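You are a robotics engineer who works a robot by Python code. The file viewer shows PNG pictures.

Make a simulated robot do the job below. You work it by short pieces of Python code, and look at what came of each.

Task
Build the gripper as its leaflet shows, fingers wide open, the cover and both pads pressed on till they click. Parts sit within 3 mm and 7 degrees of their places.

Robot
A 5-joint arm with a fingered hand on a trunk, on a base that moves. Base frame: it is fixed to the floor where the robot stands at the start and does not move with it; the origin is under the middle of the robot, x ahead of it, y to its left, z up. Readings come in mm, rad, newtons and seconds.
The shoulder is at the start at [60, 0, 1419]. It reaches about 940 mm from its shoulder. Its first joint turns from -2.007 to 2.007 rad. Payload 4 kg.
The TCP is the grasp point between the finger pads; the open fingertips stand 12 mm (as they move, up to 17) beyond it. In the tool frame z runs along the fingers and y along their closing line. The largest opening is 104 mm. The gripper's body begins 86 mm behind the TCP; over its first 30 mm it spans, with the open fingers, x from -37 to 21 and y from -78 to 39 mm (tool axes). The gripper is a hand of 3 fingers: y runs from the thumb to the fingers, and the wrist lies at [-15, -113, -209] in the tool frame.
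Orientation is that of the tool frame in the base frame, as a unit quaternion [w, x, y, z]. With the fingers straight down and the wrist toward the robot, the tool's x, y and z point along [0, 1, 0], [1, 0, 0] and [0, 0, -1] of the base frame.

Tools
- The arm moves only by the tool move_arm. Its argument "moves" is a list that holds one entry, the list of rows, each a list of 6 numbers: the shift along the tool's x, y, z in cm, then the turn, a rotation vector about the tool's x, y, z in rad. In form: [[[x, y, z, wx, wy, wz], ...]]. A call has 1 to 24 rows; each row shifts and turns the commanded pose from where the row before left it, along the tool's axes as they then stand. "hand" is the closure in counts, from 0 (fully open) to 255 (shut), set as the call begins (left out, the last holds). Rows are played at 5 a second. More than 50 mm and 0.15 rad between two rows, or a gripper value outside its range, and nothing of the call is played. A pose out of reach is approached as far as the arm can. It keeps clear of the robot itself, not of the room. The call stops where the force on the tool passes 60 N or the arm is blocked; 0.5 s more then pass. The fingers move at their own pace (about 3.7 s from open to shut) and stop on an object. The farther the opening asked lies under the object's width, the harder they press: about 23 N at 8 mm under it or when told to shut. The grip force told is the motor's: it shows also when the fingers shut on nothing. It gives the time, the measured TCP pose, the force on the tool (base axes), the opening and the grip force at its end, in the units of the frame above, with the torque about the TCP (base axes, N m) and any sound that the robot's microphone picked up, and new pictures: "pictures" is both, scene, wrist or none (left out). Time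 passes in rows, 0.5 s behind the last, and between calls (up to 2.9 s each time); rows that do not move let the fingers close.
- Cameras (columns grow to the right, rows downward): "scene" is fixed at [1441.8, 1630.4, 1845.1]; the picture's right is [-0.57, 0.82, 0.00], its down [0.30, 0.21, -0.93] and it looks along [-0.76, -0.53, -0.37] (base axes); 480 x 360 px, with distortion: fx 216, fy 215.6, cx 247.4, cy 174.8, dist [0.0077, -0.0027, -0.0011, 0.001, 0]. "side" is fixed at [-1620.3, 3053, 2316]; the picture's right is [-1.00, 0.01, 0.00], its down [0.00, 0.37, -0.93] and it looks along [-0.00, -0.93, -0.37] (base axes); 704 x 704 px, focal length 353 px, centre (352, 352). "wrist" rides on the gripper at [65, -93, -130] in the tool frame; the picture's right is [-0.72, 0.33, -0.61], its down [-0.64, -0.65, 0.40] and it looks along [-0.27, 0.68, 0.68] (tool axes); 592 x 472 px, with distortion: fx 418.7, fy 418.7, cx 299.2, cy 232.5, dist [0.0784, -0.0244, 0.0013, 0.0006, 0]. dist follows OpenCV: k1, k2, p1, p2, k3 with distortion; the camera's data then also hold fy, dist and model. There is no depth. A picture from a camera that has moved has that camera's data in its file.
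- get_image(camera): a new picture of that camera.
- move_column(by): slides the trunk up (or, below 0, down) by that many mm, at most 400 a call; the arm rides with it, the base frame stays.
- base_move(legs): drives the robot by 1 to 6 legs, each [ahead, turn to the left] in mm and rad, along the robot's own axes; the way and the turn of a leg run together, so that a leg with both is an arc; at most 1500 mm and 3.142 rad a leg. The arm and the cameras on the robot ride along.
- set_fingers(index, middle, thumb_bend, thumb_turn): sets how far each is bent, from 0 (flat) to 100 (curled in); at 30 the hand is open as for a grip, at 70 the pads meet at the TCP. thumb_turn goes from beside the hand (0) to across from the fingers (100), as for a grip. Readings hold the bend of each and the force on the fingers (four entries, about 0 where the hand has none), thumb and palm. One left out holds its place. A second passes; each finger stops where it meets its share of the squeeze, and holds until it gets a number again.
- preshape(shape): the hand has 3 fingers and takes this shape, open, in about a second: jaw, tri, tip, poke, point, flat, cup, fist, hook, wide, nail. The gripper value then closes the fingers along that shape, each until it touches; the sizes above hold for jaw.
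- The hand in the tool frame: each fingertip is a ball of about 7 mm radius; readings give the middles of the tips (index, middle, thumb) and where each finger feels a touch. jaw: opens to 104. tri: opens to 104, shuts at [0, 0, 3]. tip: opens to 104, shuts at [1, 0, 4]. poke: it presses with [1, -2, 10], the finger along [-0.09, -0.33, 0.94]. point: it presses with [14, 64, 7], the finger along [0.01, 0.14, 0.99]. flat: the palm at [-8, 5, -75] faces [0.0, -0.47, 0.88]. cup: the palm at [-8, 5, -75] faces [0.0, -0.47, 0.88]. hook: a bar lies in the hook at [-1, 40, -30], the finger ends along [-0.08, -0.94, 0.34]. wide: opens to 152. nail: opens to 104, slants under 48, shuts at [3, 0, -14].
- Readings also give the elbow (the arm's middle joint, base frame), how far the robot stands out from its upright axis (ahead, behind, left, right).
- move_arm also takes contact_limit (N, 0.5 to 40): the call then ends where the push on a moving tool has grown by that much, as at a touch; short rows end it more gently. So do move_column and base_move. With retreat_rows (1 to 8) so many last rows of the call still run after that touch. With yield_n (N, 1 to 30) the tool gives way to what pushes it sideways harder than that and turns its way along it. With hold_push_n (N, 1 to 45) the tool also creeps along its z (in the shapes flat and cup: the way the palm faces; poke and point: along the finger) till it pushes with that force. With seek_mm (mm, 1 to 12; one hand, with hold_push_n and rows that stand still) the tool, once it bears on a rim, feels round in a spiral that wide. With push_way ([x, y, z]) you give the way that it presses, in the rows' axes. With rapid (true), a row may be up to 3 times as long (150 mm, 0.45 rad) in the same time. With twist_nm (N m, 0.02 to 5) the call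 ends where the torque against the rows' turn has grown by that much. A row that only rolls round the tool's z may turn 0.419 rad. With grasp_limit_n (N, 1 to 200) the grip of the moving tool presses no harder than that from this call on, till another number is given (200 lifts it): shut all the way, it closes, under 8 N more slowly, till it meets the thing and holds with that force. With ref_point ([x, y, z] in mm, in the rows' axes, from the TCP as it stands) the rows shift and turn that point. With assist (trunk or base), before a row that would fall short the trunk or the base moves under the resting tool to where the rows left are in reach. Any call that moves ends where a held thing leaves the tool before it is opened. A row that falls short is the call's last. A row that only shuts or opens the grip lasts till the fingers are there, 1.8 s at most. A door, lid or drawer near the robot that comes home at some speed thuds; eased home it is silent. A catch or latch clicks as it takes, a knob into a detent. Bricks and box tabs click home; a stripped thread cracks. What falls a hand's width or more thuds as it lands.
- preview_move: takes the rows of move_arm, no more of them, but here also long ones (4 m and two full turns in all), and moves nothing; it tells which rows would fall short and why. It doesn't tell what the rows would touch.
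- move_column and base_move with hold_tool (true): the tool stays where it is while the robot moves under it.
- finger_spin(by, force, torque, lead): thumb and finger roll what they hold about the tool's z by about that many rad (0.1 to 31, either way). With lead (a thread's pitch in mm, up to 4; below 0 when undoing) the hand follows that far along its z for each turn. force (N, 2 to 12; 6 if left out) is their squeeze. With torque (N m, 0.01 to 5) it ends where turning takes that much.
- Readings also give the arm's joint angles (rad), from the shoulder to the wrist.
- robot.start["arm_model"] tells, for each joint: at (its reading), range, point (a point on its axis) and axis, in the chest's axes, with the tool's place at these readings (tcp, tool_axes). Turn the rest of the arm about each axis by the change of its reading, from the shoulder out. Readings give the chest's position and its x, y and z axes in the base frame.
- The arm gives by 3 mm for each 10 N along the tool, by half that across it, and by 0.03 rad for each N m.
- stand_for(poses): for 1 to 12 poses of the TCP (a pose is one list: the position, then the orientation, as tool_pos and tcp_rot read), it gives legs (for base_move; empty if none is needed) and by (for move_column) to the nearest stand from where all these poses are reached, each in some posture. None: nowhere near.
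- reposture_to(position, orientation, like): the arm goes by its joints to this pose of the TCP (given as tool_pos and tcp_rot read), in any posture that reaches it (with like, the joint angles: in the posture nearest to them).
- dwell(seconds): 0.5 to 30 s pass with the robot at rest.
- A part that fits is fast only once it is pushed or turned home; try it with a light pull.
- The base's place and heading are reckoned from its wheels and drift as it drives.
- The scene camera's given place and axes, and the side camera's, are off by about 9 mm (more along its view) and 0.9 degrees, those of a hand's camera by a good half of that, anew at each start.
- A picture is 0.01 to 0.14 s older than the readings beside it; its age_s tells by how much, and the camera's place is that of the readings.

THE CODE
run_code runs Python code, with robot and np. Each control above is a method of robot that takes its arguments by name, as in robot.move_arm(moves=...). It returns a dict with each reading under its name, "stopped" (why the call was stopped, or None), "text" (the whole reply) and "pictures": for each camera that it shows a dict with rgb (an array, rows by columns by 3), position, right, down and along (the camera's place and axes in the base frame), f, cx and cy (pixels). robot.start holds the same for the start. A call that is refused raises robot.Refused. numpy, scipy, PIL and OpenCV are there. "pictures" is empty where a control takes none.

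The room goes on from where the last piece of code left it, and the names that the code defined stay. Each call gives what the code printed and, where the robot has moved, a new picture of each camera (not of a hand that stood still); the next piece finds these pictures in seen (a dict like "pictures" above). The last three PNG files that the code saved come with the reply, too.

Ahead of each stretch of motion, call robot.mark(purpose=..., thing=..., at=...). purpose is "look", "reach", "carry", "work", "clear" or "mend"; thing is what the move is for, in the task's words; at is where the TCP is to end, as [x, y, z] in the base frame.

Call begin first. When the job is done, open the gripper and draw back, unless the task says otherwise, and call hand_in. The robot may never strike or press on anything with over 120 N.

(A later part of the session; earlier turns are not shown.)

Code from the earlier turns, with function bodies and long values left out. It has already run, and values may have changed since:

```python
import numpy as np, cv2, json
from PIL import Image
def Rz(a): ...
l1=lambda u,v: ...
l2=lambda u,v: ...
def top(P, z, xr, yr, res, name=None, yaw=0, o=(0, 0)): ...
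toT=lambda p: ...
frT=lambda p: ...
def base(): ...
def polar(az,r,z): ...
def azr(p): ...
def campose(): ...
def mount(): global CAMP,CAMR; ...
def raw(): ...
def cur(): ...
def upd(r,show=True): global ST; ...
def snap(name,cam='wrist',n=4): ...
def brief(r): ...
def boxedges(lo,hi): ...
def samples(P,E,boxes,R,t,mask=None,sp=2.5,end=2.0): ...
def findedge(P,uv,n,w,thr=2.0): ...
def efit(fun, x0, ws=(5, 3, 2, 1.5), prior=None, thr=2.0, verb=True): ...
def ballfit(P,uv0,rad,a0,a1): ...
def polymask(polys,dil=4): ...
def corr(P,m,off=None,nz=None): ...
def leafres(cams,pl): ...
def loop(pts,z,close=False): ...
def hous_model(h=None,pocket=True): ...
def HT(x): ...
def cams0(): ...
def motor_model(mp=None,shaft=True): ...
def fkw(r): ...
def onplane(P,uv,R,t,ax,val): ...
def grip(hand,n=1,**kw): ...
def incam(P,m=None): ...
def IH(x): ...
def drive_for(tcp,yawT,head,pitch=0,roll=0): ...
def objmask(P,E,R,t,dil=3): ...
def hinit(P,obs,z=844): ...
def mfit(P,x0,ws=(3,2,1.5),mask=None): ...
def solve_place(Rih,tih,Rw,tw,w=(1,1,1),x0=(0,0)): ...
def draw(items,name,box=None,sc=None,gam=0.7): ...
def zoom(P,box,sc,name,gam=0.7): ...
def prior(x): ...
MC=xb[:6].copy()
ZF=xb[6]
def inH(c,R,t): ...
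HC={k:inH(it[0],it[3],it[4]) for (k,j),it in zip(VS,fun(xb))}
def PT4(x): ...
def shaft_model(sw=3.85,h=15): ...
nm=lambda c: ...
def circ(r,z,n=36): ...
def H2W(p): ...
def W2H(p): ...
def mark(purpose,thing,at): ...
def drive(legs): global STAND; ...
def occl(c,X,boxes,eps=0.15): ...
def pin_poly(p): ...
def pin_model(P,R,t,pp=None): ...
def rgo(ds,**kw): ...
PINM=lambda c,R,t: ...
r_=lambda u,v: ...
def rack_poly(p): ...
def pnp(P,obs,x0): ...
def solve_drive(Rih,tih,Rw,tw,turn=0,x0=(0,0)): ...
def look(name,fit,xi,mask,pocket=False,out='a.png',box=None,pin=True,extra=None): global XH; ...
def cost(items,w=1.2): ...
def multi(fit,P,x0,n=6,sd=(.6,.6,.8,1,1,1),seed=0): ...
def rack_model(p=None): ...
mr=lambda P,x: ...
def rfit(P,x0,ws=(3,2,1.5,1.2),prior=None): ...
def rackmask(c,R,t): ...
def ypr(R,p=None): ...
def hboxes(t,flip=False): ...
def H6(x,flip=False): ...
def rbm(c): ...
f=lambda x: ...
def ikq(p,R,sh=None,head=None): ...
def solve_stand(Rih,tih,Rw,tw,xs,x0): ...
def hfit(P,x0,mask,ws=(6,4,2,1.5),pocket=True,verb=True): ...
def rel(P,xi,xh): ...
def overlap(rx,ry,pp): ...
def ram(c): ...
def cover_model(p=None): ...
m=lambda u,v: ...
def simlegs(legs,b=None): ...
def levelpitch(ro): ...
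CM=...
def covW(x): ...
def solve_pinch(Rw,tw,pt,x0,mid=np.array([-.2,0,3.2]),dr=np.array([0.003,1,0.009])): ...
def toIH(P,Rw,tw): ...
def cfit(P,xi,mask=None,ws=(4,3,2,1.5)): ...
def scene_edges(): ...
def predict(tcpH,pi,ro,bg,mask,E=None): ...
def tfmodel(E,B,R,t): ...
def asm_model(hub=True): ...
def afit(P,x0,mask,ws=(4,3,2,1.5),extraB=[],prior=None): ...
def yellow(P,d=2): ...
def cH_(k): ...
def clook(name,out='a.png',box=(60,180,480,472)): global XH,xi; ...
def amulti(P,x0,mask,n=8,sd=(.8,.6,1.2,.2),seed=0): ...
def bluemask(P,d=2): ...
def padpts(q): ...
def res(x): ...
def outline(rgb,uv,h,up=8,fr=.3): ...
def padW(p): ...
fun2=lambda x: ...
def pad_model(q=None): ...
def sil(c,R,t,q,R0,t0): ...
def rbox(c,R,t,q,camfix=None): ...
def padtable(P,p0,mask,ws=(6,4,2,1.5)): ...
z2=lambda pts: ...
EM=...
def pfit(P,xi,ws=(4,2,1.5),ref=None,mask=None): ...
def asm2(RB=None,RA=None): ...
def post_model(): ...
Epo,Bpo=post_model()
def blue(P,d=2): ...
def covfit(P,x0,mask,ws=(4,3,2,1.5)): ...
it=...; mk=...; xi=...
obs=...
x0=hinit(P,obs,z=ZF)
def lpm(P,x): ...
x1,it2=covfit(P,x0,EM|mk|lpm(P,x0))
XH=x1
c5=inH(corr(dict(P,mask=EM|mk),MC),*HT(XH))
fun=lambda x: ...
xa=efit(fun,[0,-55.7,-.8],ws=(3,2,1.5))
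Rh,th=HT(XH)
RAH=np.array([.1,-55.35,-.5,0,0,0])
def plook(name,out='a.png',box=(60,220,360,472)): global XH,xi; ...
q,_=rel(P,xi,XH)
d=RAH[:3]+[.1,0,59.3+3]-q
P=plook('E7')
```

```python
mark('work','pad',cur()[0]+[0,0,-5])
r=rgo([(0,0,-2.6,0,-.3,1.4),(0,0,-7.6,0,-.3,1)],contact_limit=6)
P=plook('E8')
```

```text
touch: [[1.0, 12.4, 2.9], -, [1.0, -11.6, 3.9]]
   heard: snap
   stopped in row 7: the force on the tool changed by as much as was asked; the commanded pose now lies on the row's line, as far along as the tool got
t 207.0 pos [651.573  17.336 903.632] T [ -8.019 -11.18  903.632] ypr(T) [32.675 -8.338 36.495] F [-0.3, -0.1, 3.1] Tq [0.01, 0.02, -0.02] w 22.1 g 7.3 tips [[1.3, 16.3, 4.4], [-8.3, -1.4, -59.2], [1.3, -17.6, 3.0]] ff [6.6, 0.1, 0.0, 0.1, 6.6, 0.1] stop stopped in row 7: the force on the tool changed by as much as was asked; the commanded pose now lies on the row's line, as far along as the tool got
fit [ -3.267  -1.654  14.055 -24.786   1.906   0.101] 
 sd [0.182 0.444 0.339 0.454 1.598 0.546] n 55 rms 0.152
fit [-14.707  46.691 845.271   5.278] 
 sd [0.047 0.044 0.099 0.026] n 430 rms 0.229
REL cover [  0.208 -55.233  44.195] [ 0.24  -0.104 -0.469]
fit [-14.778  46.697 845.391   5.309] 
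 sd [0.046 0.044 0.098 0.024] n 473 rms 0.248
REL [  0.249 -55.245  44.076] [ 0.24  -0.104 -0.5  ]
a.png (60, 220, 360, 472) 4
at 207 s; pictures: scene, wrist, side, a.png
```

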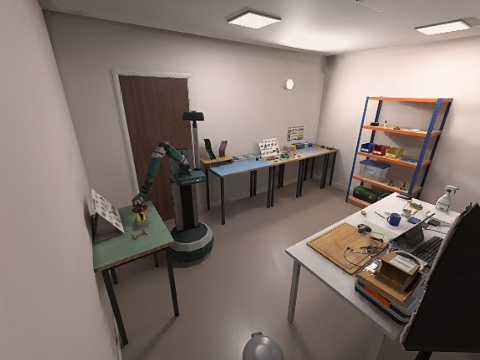

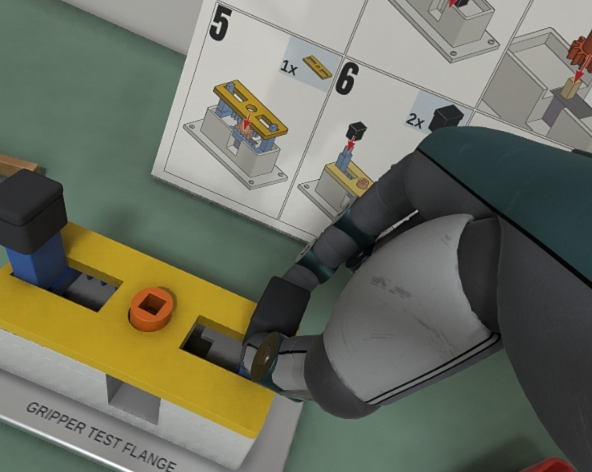

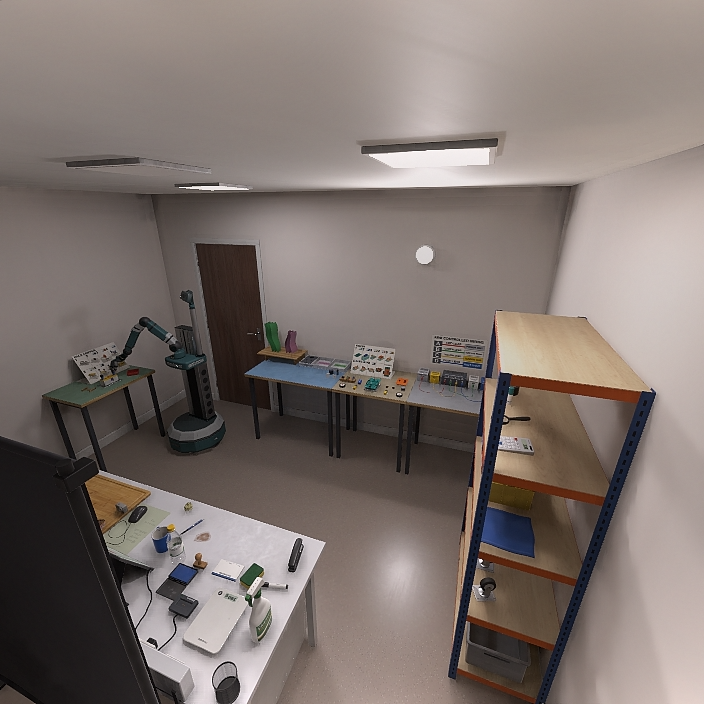

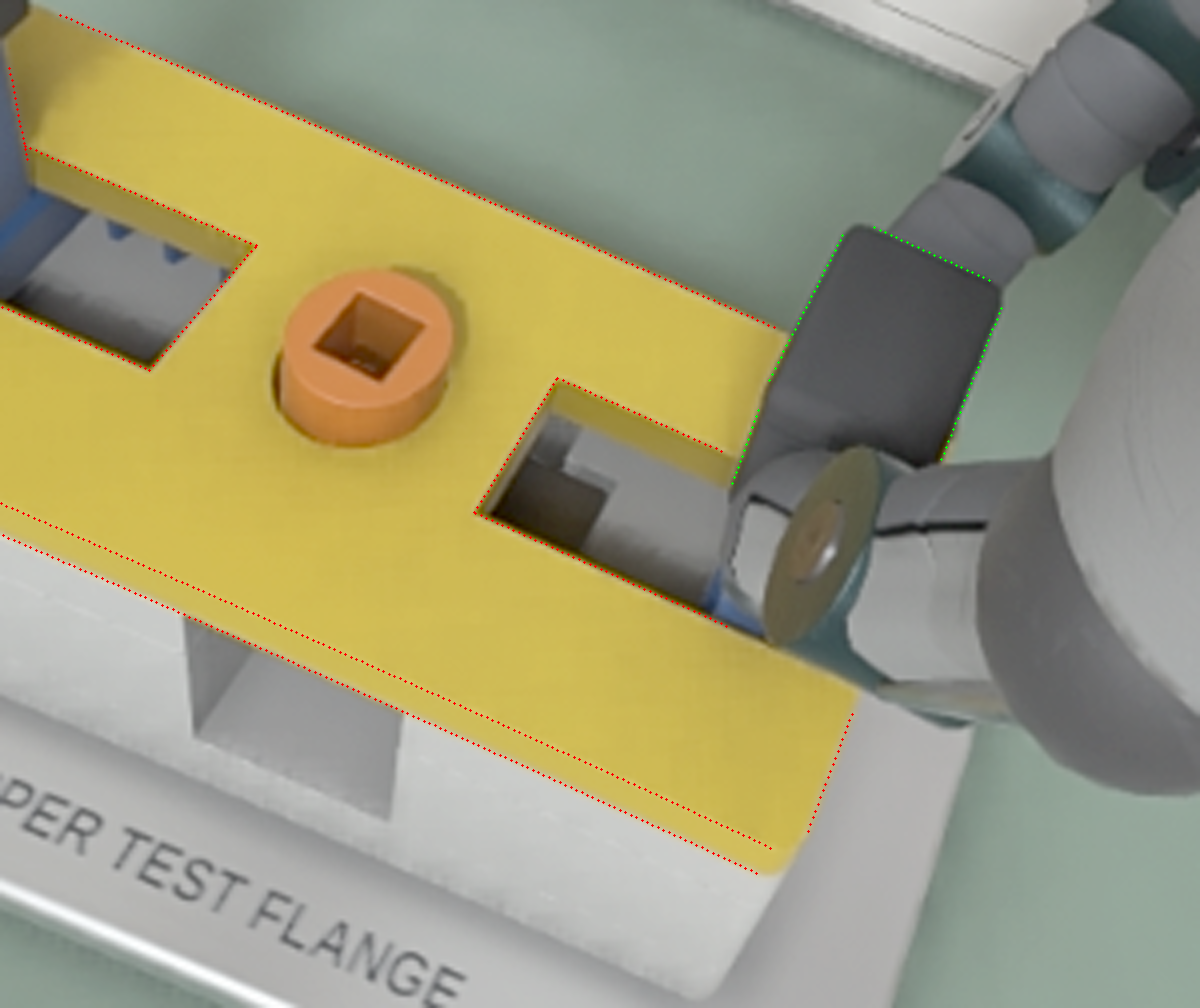

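```python
r=rgo([(0,-.3,4.5,0,0,1.5)],extra=2)
P=plook('E9')
```

```text
mean force: [0.05, -0.2, -1.99]
   touch: [[0.3, 11.6, 4.1], -, [-0.4, -11.5, 3.2]]
   heard: pop
t 208.5 pos [651.915  16.562 907.198] T [ -7.428 -11.785 907.198] ypr(T) [32.59  -8.351 36.421] F [-0.2, -1.1, -0.1] Tq [0.02, -0.01, -0.01] w 21.7 g 7.1 tips [[1.3, 16.3, 4.4], [-8.3, -1.4, -59.2], [-0.4, -18.3, 2.5]] ff [5.8, 0.0, 0.0, 0.0, 5.8, 0.0] stop None
fit [ -4.323  -1.661  14.301 -25.476   1.82    2.156] 
 sd [0.211 0.439 0.336 0.565 1.589 0.535] n 55 rms 0.094
fit [-13.925  45.978 844.425   5.255] 
 sd [0.046 0.044 0.099 0.026] n 432 rms 0.225
REL cover [  0.062 -55.971  47.936] [-0.531 -0.658  1.479]
fit [-14.012  45.985 844.573   5.294] 
 sd [0.045 0.044 0.098 0.024] n 479 rms 0.244
REL [  0.11  -55.986  47.789] [-0.531 -0.658  1.441]
a.png (60, 220, 360, 472) 4
at 208 s; pictures: scene, wrist, side, a.png
```

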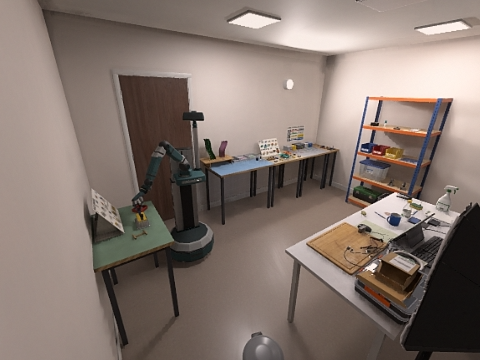

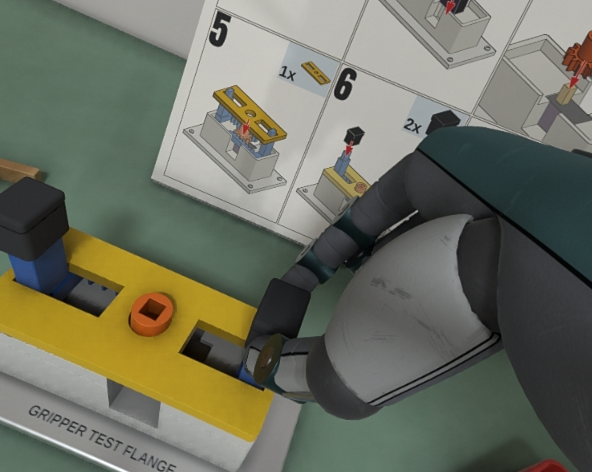

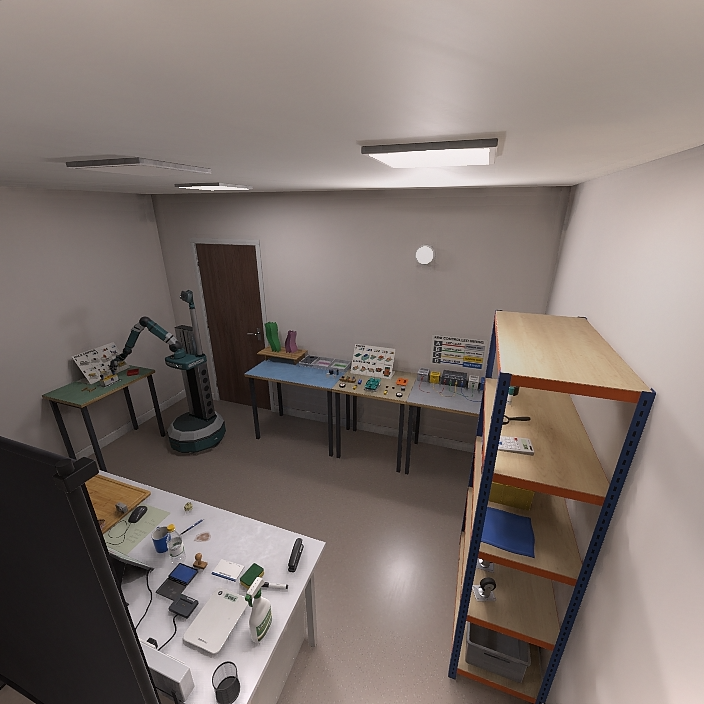

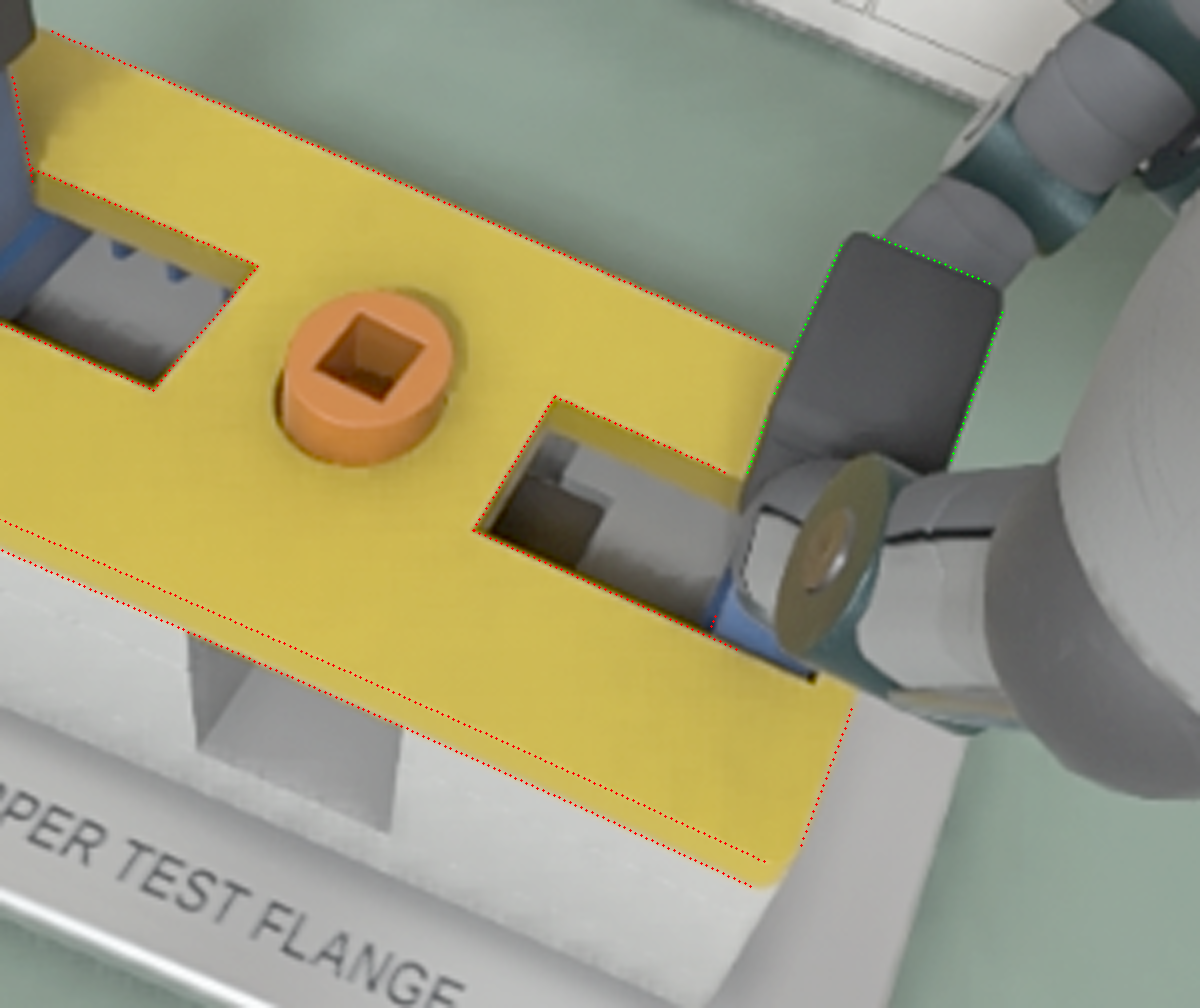

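```python
mark('mend','pad',cur()[0]+[0,0,-4])
r=rgo([(.1,.3,13,.15,.45,3.3)])
P=plook('E10')
c9=inH(corr(dict(P,mask=EM),MC),*HT(XH));zoom(P,(0,280,310,472),4,'b.png')
```

```text
touch: [[0.6, 11.7, 3.9], -, [1.0, -12.3, 2.9]]
t 209.6 pos [650.562  17.437 920.733] T [ -9.002 -11.44  920.733] ypr(T) [32.658 -8.109 37.082] F [0.6, -0.5, -0.2] Tq [0.02, -0.01, 0.01] w 21.8 g 7.1 tips [[1.3, 16.3, 4.4], [-8.3, -1.4, -59.2], [1.3, -18.0, 3.1]] ff [5.7, 0.0, 0.0, 0.1, 5.7, 0.0] stop None
fit [ -3.839  -1.745  14.395 -25.355   1.686   0.323] 
 sd [0.179 0.438 0.333 0.445 1.588 0.532] n 56 rms 0.09
fit [-15.838  46.166 845.528   5.327] 
 sd [0.045 0.042 0.103 0.027] n 423 rms 0.225
REL cover [  0.172 -55.279  60.509] [-0.071  0.037 -0.791]
fit [-15.905  46.149 845.653   5.347] 
 sd [0.043 0.039 0.099 0.024] n 482 rms 0.24
REL [  0.222 -55.268  60.384] [-0.071  0.037 -0.811]
a.png (60, 220, 360, 472) 4
at 210 s; pictures: scene, wrist, side, a.png, b.png
```

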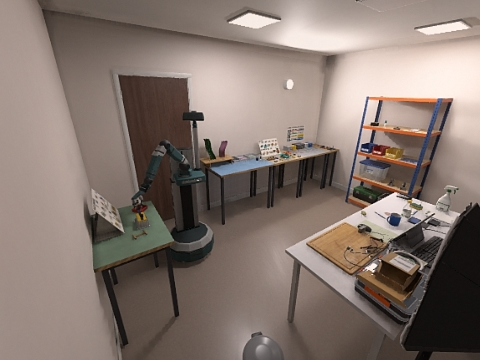

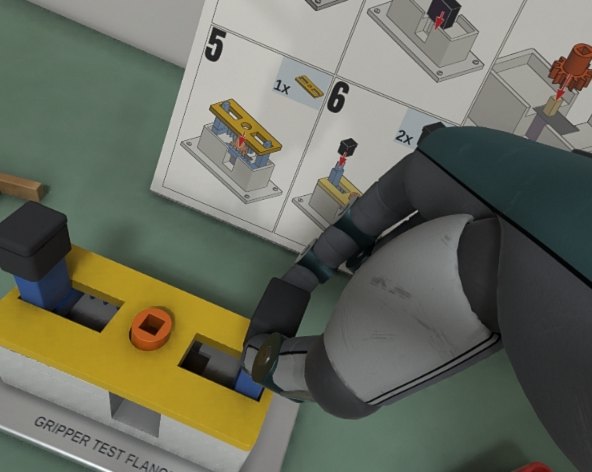

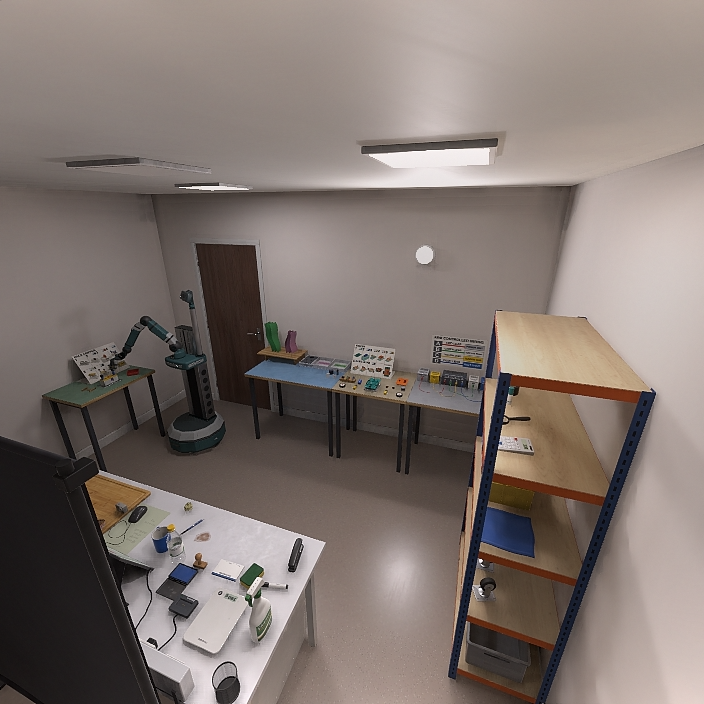

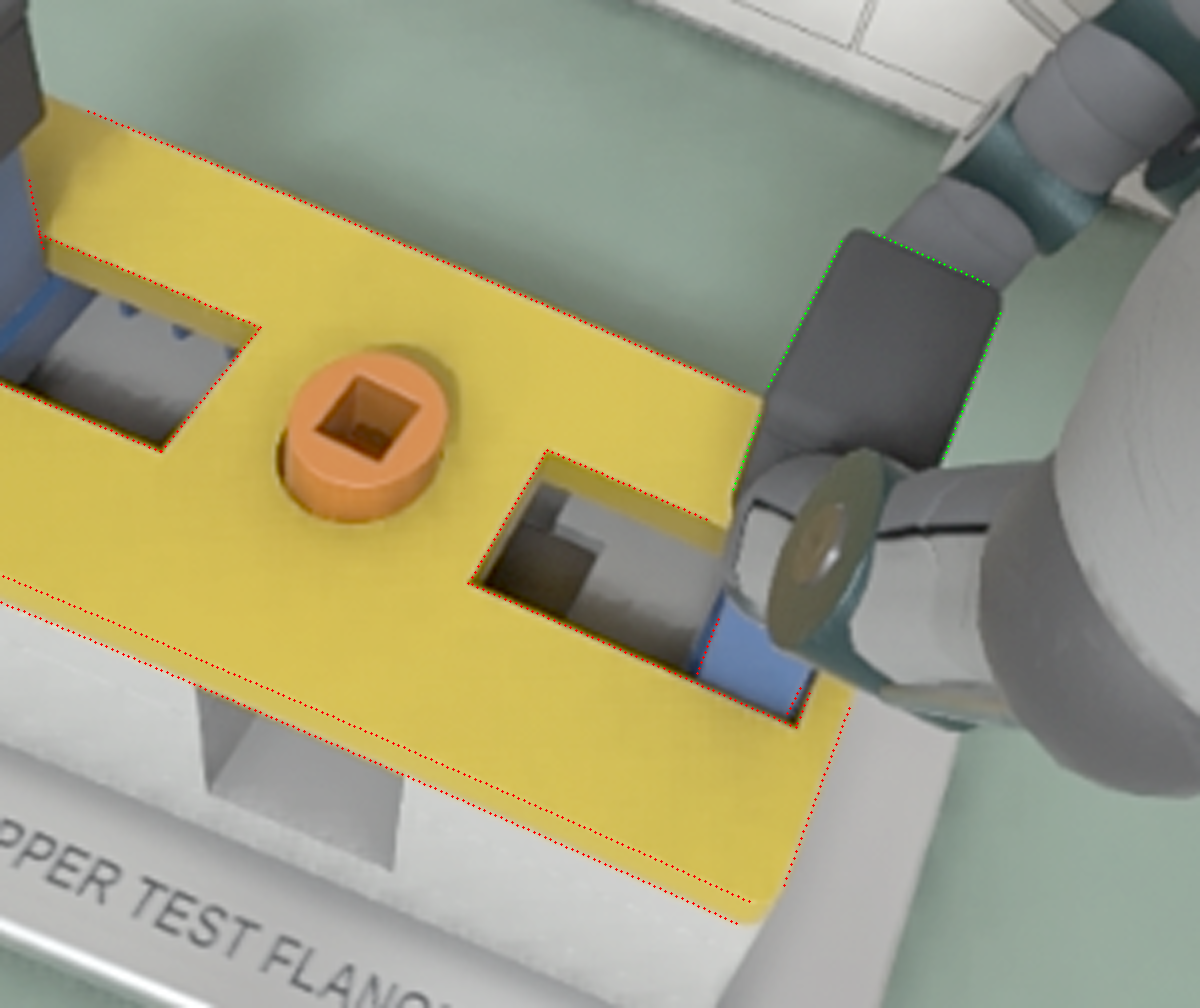

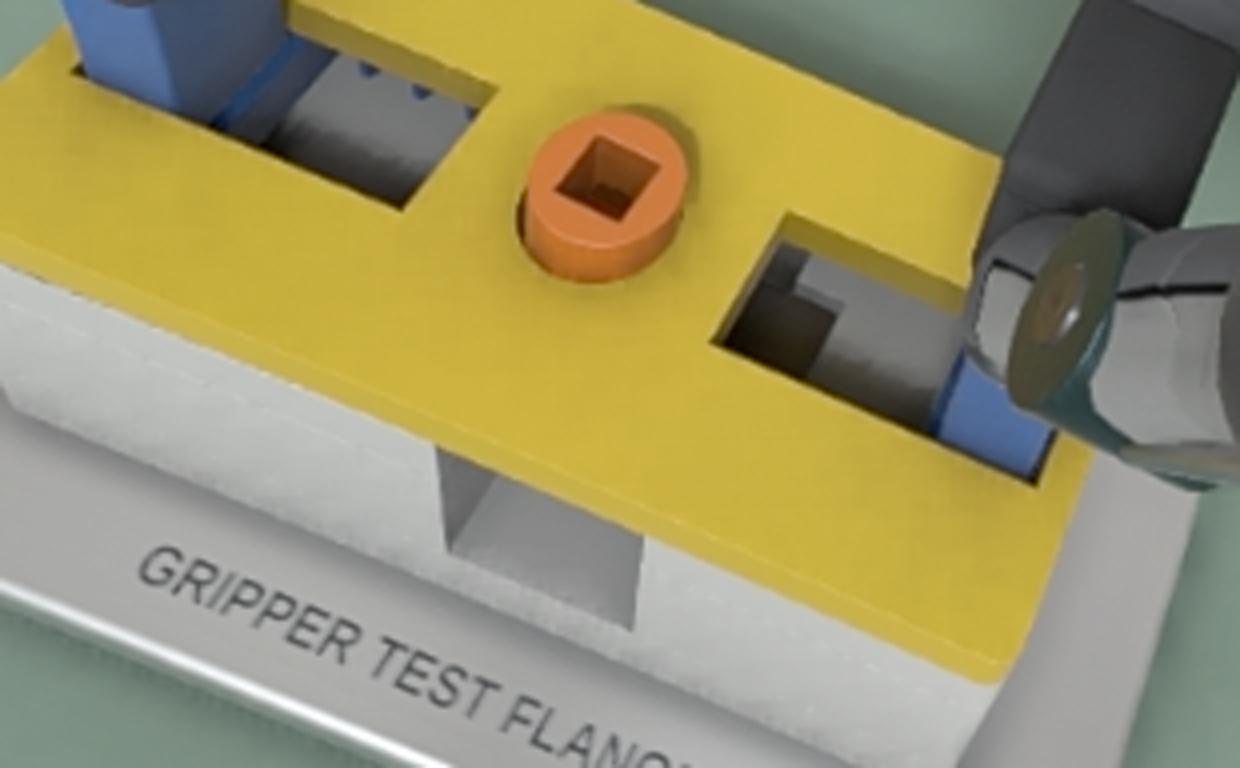

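```python
r=rgo([(.05,0,-4.5,0,-.1,1.5),(.2,0,-13,0,-.3,2.9)],contact_limit=3)
if not r['stopped']:
    r=rgo([(0,0,-2.6,0,0,1.4),(0,0,-8.2,0,0,1)],extra=2,contact_limit=10)
P=plook('E11')
```

```text
touch: [[1.1, 11.4, 3.9], -, [0.9, -12.2, 2.5]]
t 211.4 pos [651.879  16.515 906.471] T [ -7.445 -11.842 906.471] ypr(T) [32.601 -7.65  36.594] F [-0.3, 1.0, -0.1] Tq [0.02, 0.01, -0.01] w 21.8 g 7.3 tips [[1.3, 16.3, 4.4], [-8.3, -1.4, -59.2], [1.3, -18.0, 3.1]] ff [5.6, 0.0, 0.1, 0.0, 5.6, 0.0] stop None
   mean force: [0.04, -0.34, 6.82]
   touch: [[0.7, 12.2, 3.6], -, [1.2, -12.8, 2.9]]
   heard: snap
t 213.6 pos [650.628  17.88  902.399] T [ -9.095 -11.002 902.399] ypr(T) [32.552 -7.99  36.535] F [-0.3, 0.2, 6.7] Tq [0.0, -0.01, -0.03] w 22.2 g 7.1 tips [[1.4, 15.2, 4.3], [-8.3, -1.4, -59.2], [1.1, -17.5, 2.7]] ff [7.0, 0.0, 0.1, 0.0, 7.2, 0.0] stop None
fit [ -2.946  -1.387  13.422 -24.43    1.843   0.077] 
 sd [0.185 0.444 0.339 0.46  1.606 0.571] n 55 rms 0.219
fit [-15.769  46.601 845.02    5.27 ] 
 sd [0.046 0.043 0.098 0.025] n 431 rms 0.228
REL cover [  0.404 -54.975  43.931] [ 0.46   0.158 -0.645]
fit [-15.864  46.616 845.18    5.308] 
 sd [0.045 0.044 0.096 0.023] n 478 rms 0.25
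REL [  0.46  -54.998  43.77 ] [ 0.46   0.158 -0.683]
a.png (60, 220, 360, 472) 4
at 214 s; pictures: scene, wrist, side, a.png
```

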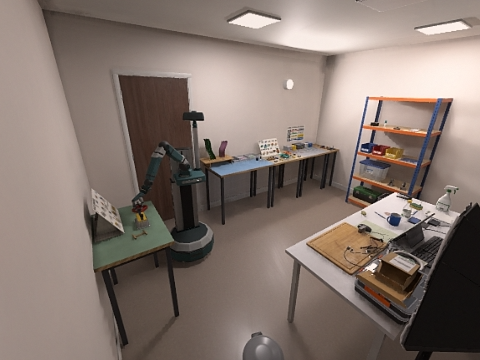

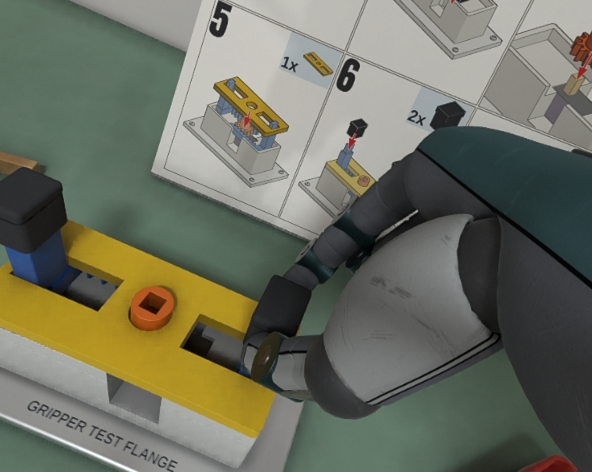

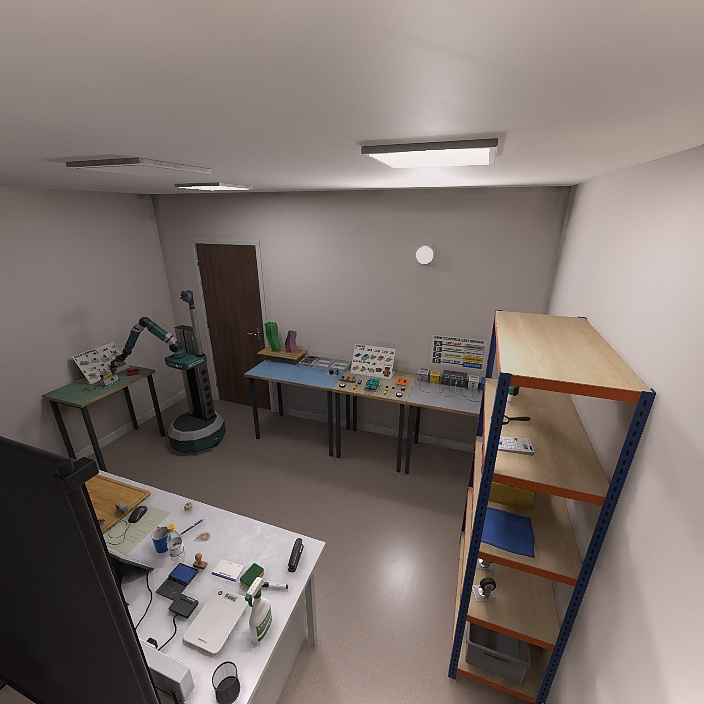

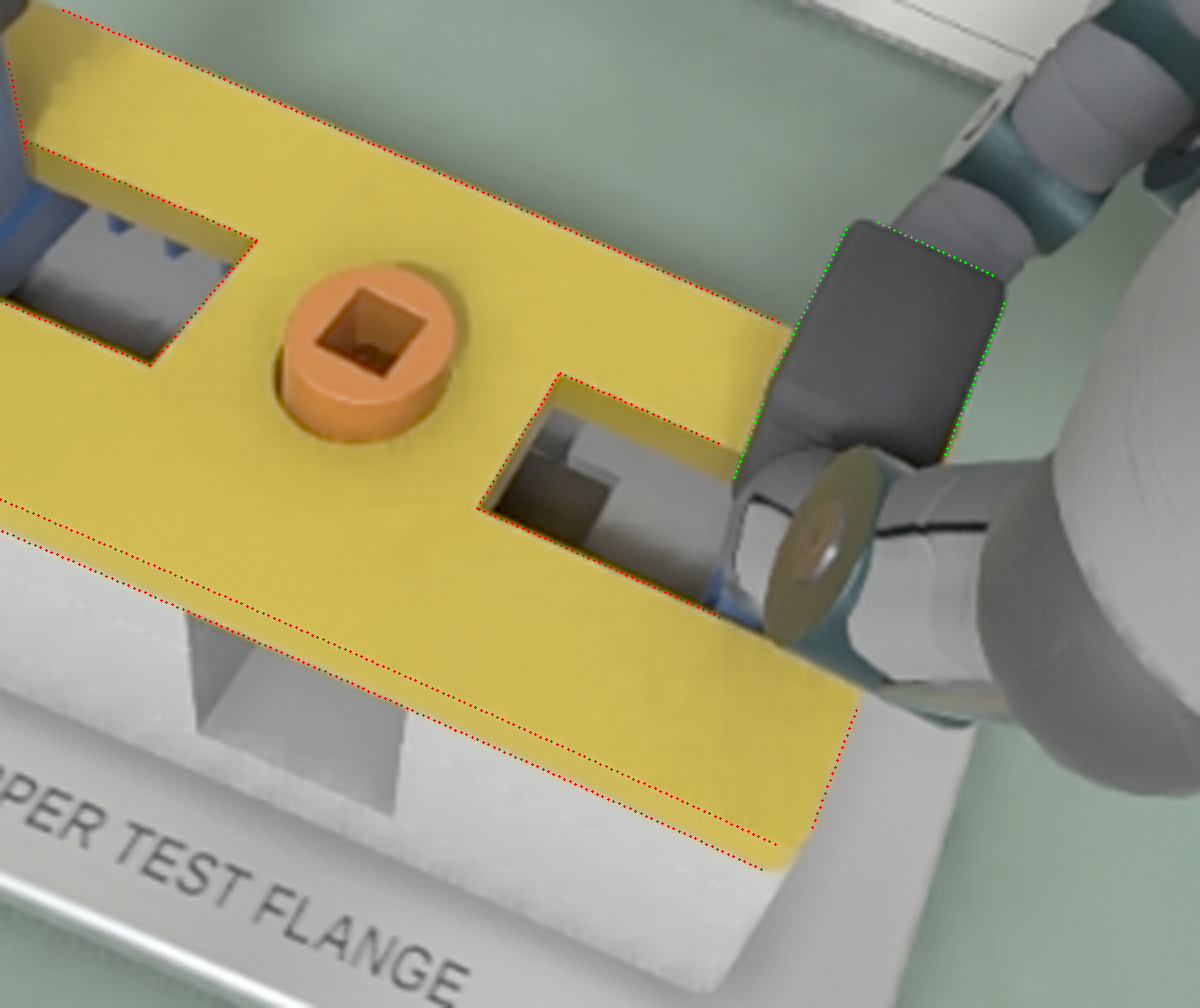

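```python
mark('work','pad',cur()[0]+[0,0,3])
r=rgo([(0,-.3,6.3,0,0,1.6)],extra=2)
P=plook('E12')
```

```text
mean force: [-0.07, 0.25, -0.53]
   touch: [[0.6, 11.7, 3.5], -, [-0.2, -12.3, 2.4]]
t 214.9 pos [651.594  17.011 904.981] T [ -7.886 -11.477 904.981] ypr(T) [32.595 -7.658 36.596] F [0.3, -0.5, -1.1] Tq [0.02, 0.0, -0.03] w 22.1 g 7.5 tips [[1.3, 17.4, 3.4], [-8.3, -1.4, -59.2], [-0.3, -18.0, 1.9]] ff [6.0, 0.0, 0.1, 0.1, 6.3, 0.0] stop None
fit [ -3.972  -1.734  14.426 -24.732   1.78    0.888] 
 sd [0.181 0.439 0.33  0.442 1.592 0.541] n 56 rms 0.09
fit [-14.52   46.235 845.045   5.27 ] 
 sd [0.045 0.044 0.099 0.025] n 433 rms 0.226
REL cover [ -0.047 -55.612  45.138] [0.03  0.241 0.123]
fit [-14.591  46.243 845.167   5.299] 
 sd [0.044 0.044 0.098 0.023] n 475 rms 0.241
REL [ -0.005 -55.627  45.016] [0.03  0.241 0.094]
a.png (60, 220, 360, 472) 4
at 215 s; pictures: scene, wrist, side, a.png
```

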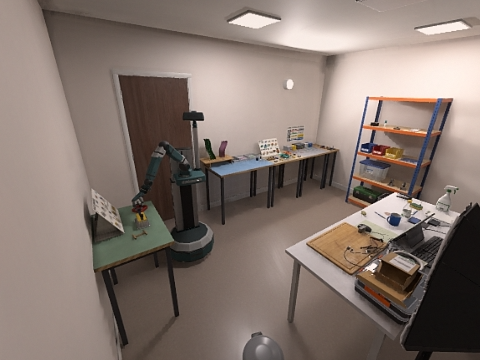

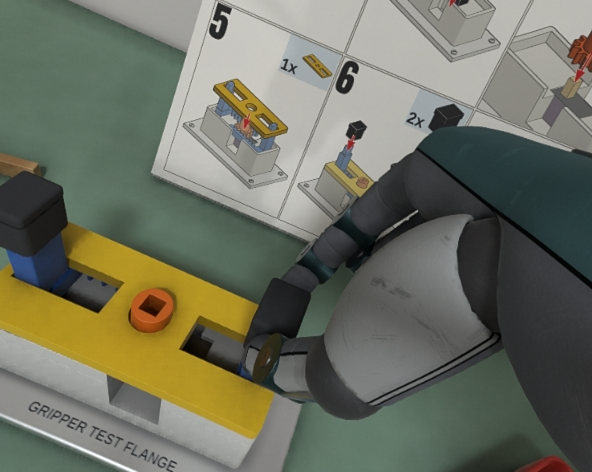

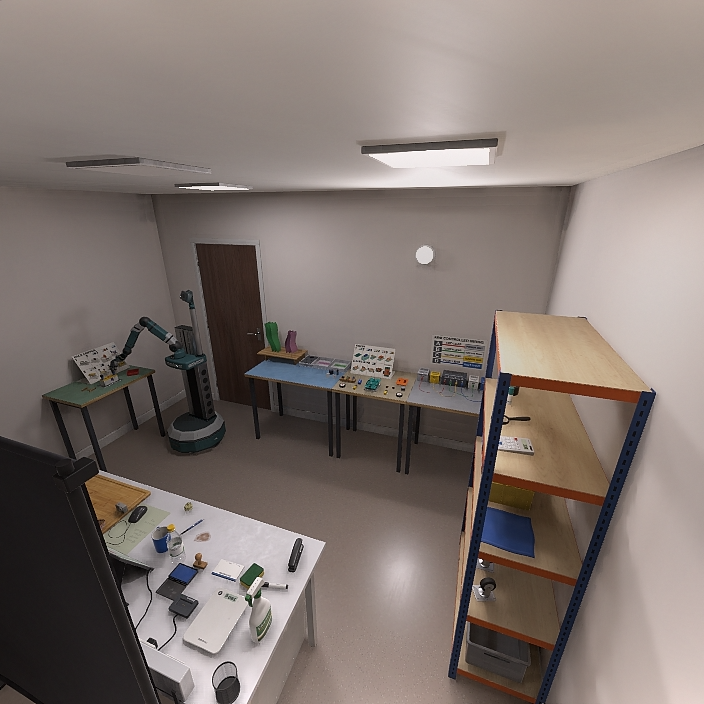

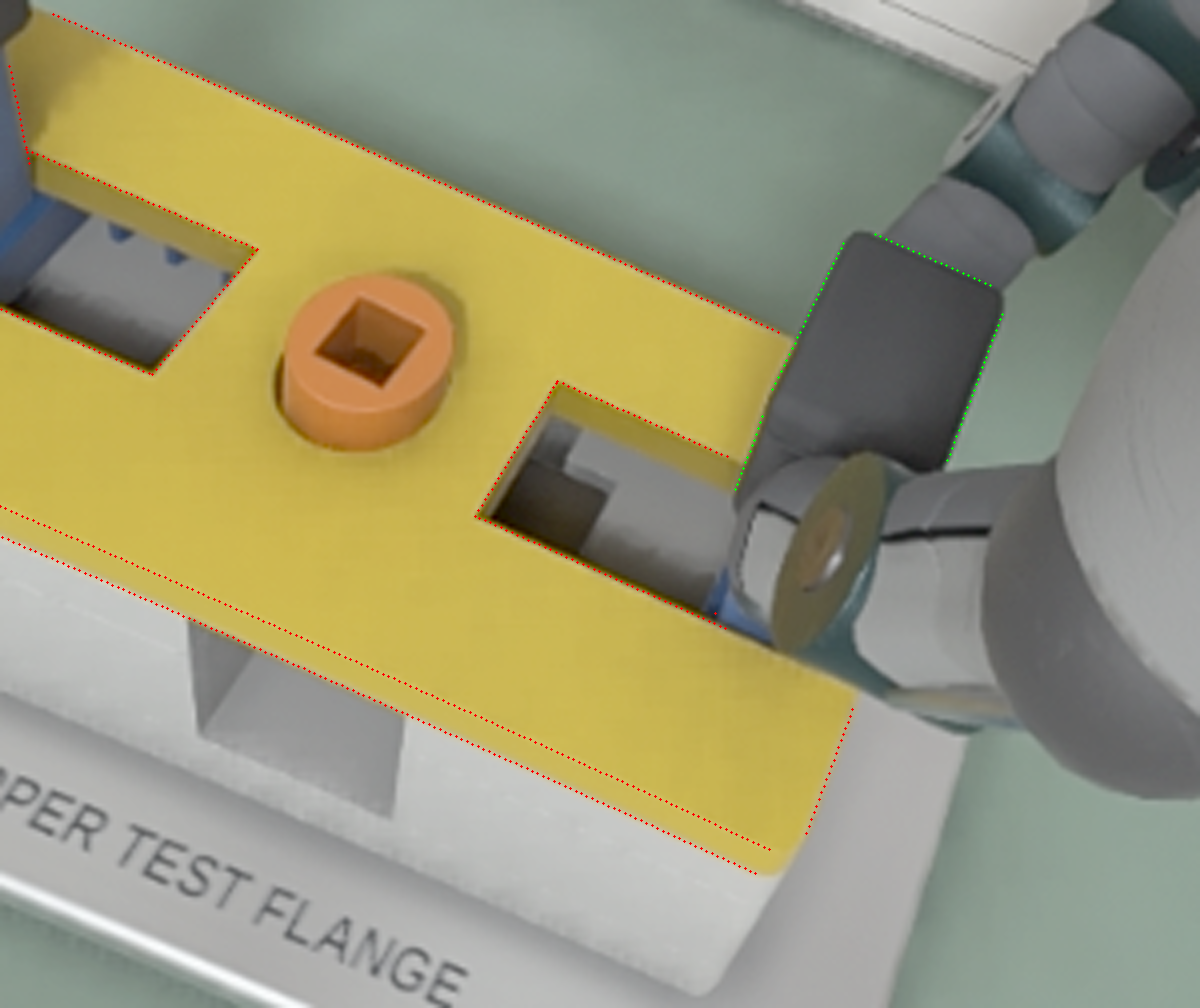

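```python
r=rgo([(0,0,.55)],extra=3)
P=plook('E13')
```

```text
mean force: [-0.61, -0.16, -2.05]
   touch: [[0.6, 12.0, 4.0], -, [-0.3, -11.4, 3.2]]
t 215.8 pos [651.615  17.109 905.295] T [ -7.9   -11.379 905.295] ypr(T) [32.592 -7.666 36.593] F [-1.1, 0.2, -2.0] Tq [0.02, 0.02, -0.01] w 22.0 g 7.0 tips [[1.5, 16.0, 3.7], [-8.3, -1.4, -59.2], [-0.8, -18.1, 3.4]] ff [5.7, 0.0, 0.0, 0.1, 6.2, 0.0] stop None
fit [ -4.163  -1.837  14.637 -24.753   1.76    0.831] 
 sd [0.182 0.439 0.33  0.443 1.592 0.541] n 56 rms 0.079
fit [-14.601  46.288 845.028   5.282] 
 sd [0.045 0.044 0.098 0.025] n 431 rms 0.226
REL cover [ -0.085 -55.654  45.196] [0.012 0.226 0.049]
fit [-14.677  46.297 845.159   5.315] 
 sd [0.044 0.044 0.097 0.023] n 477 rms 0.245
REL [ -0.042 -55.67   45.064] [0.012 0.226 0.016]
a.png (60, 220, 360, 472) 4
at 216 s; pictures: scene, wrist, side, a.png
```

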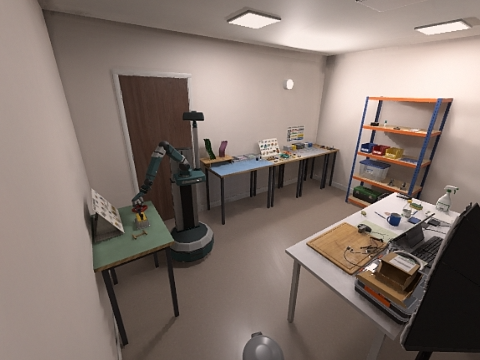

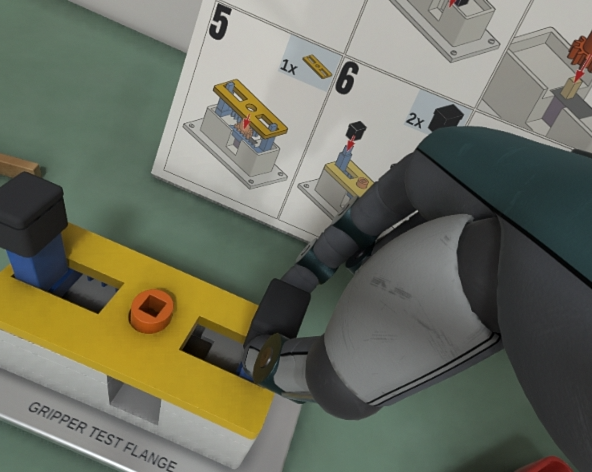

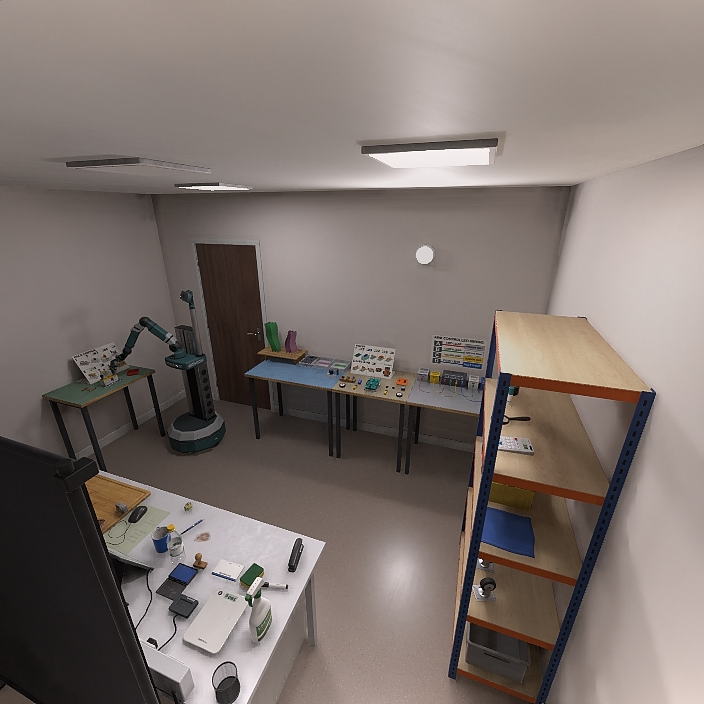

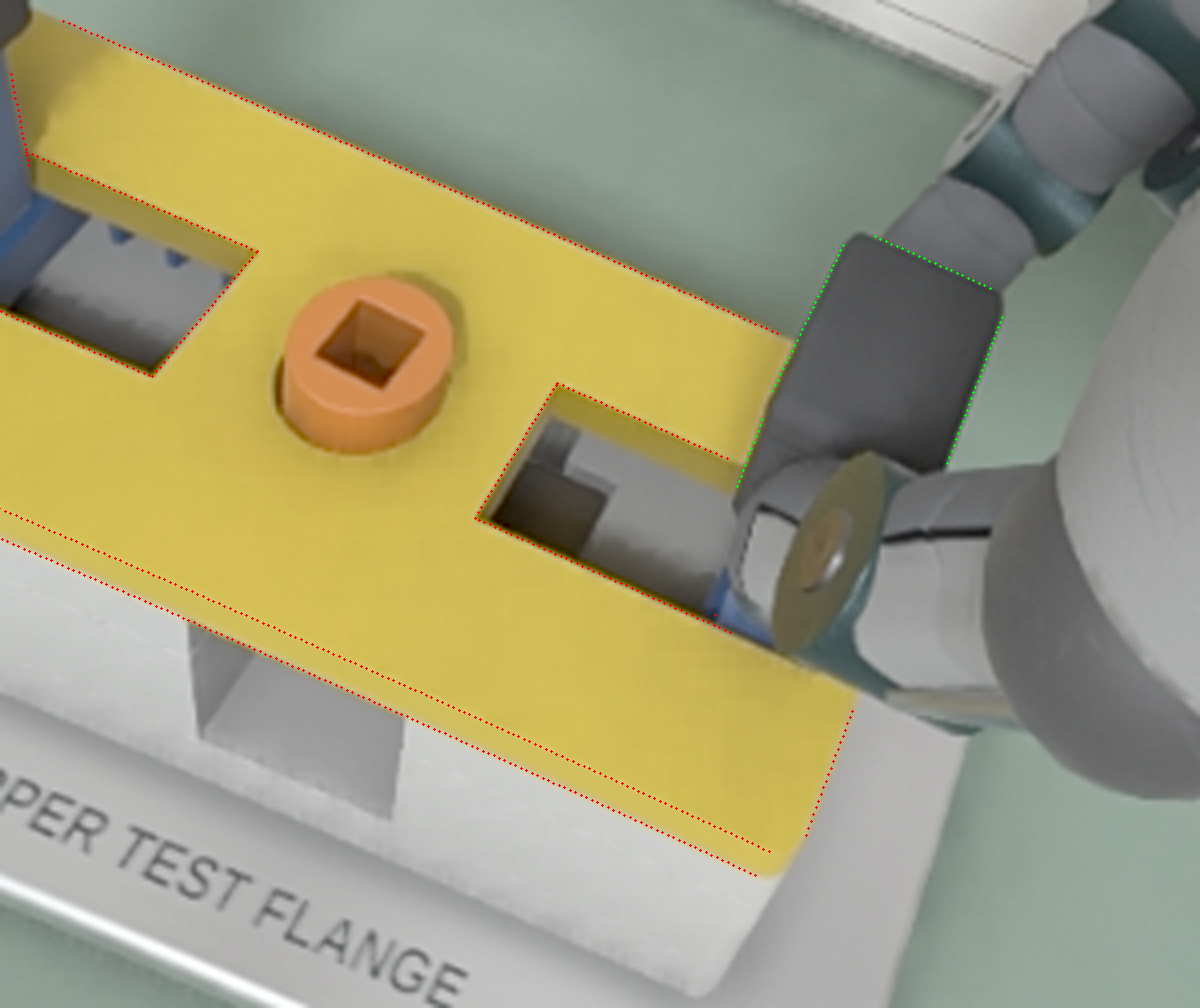

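```python
ims=[predict(t,np.radians(-7.7),np.radians(36.6),P['rgb'],CM) for t in([-80,-95,115],[-100,-115,125],[-120,-120,130])]
Image.fromarray(np.hstack(ims)).save('a.png')
```

```text
at 216 s; pictures: a.png
```

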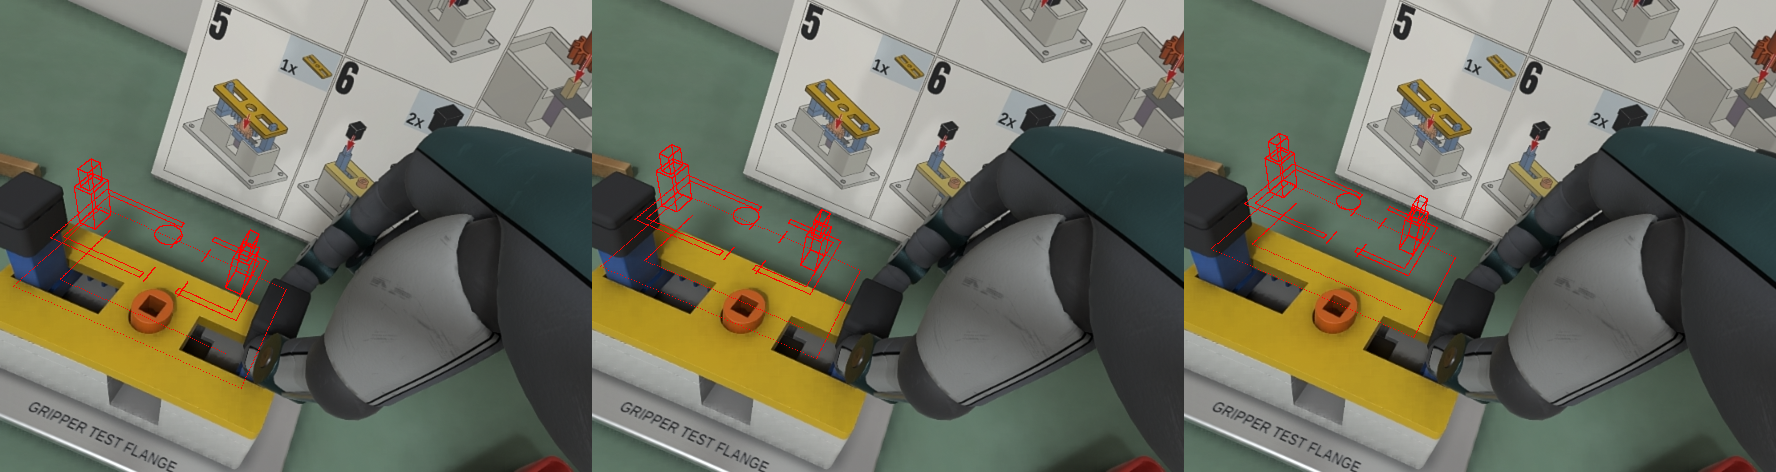

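```python
mark('clear','pad',H2W([-115,-120,140]))
r=rgo([(0,-.2,-2.4,0,0,1.3)])
pH=W2H(cur()[0]);d=np.array([-115,-120,140])-pH
r=rgo([(0,0,0),(0,-2,12,0,0,13),(-8,-10,50,0,0,20),(*(d+[15,8,-3]),0,0,30),(*d,0,0,18)],hand=0)
P=snap('F1');Image.fromarray(P['rgb']).resize((1184,944),Image.BICUBIC).save('a.png')
```

```text
touch: [[1.2, 11.2, 3.1], -, [0.3, -12.4, 2.4]]
t 216.8 pos [650.729  17.018 904.21 ] T [ -8.699 -11.774 904.21 ] ypr(T) [32.476 -7.721 36.534] F [-1.6, -0.8, 0.6] Tq [0.02, -0.01, -0.03] w 22.0 g 7.1 tips [[1.5, 16.0, 3.7], [-8.3, -1.4, -59.2], [-0.8, -18.1, 3.4]] ff [5.7, 0.0, 0.0, 0.0, 6.5, 0.0] stop None
t 219.1 pos [525.173 -13.631 985.071] T [-115.57   -84.453  985.071] ypr(T) [32.106 -7.972 36.219] F [0.0, 0.2, 0.2] Tq [-0.01, -0.03, 0.0] w 96.6 g 0.0 tips [[0.0, 57.6, 1.9], [-8.4, -3.6, -47.4], [-0.2, -58.3, 0.4]] ff [0.0, 0.1, 0.0, 0.0, 0.1, 0.1] stop None
at 219 s; pictures: scene, wrist, side, a.png
```

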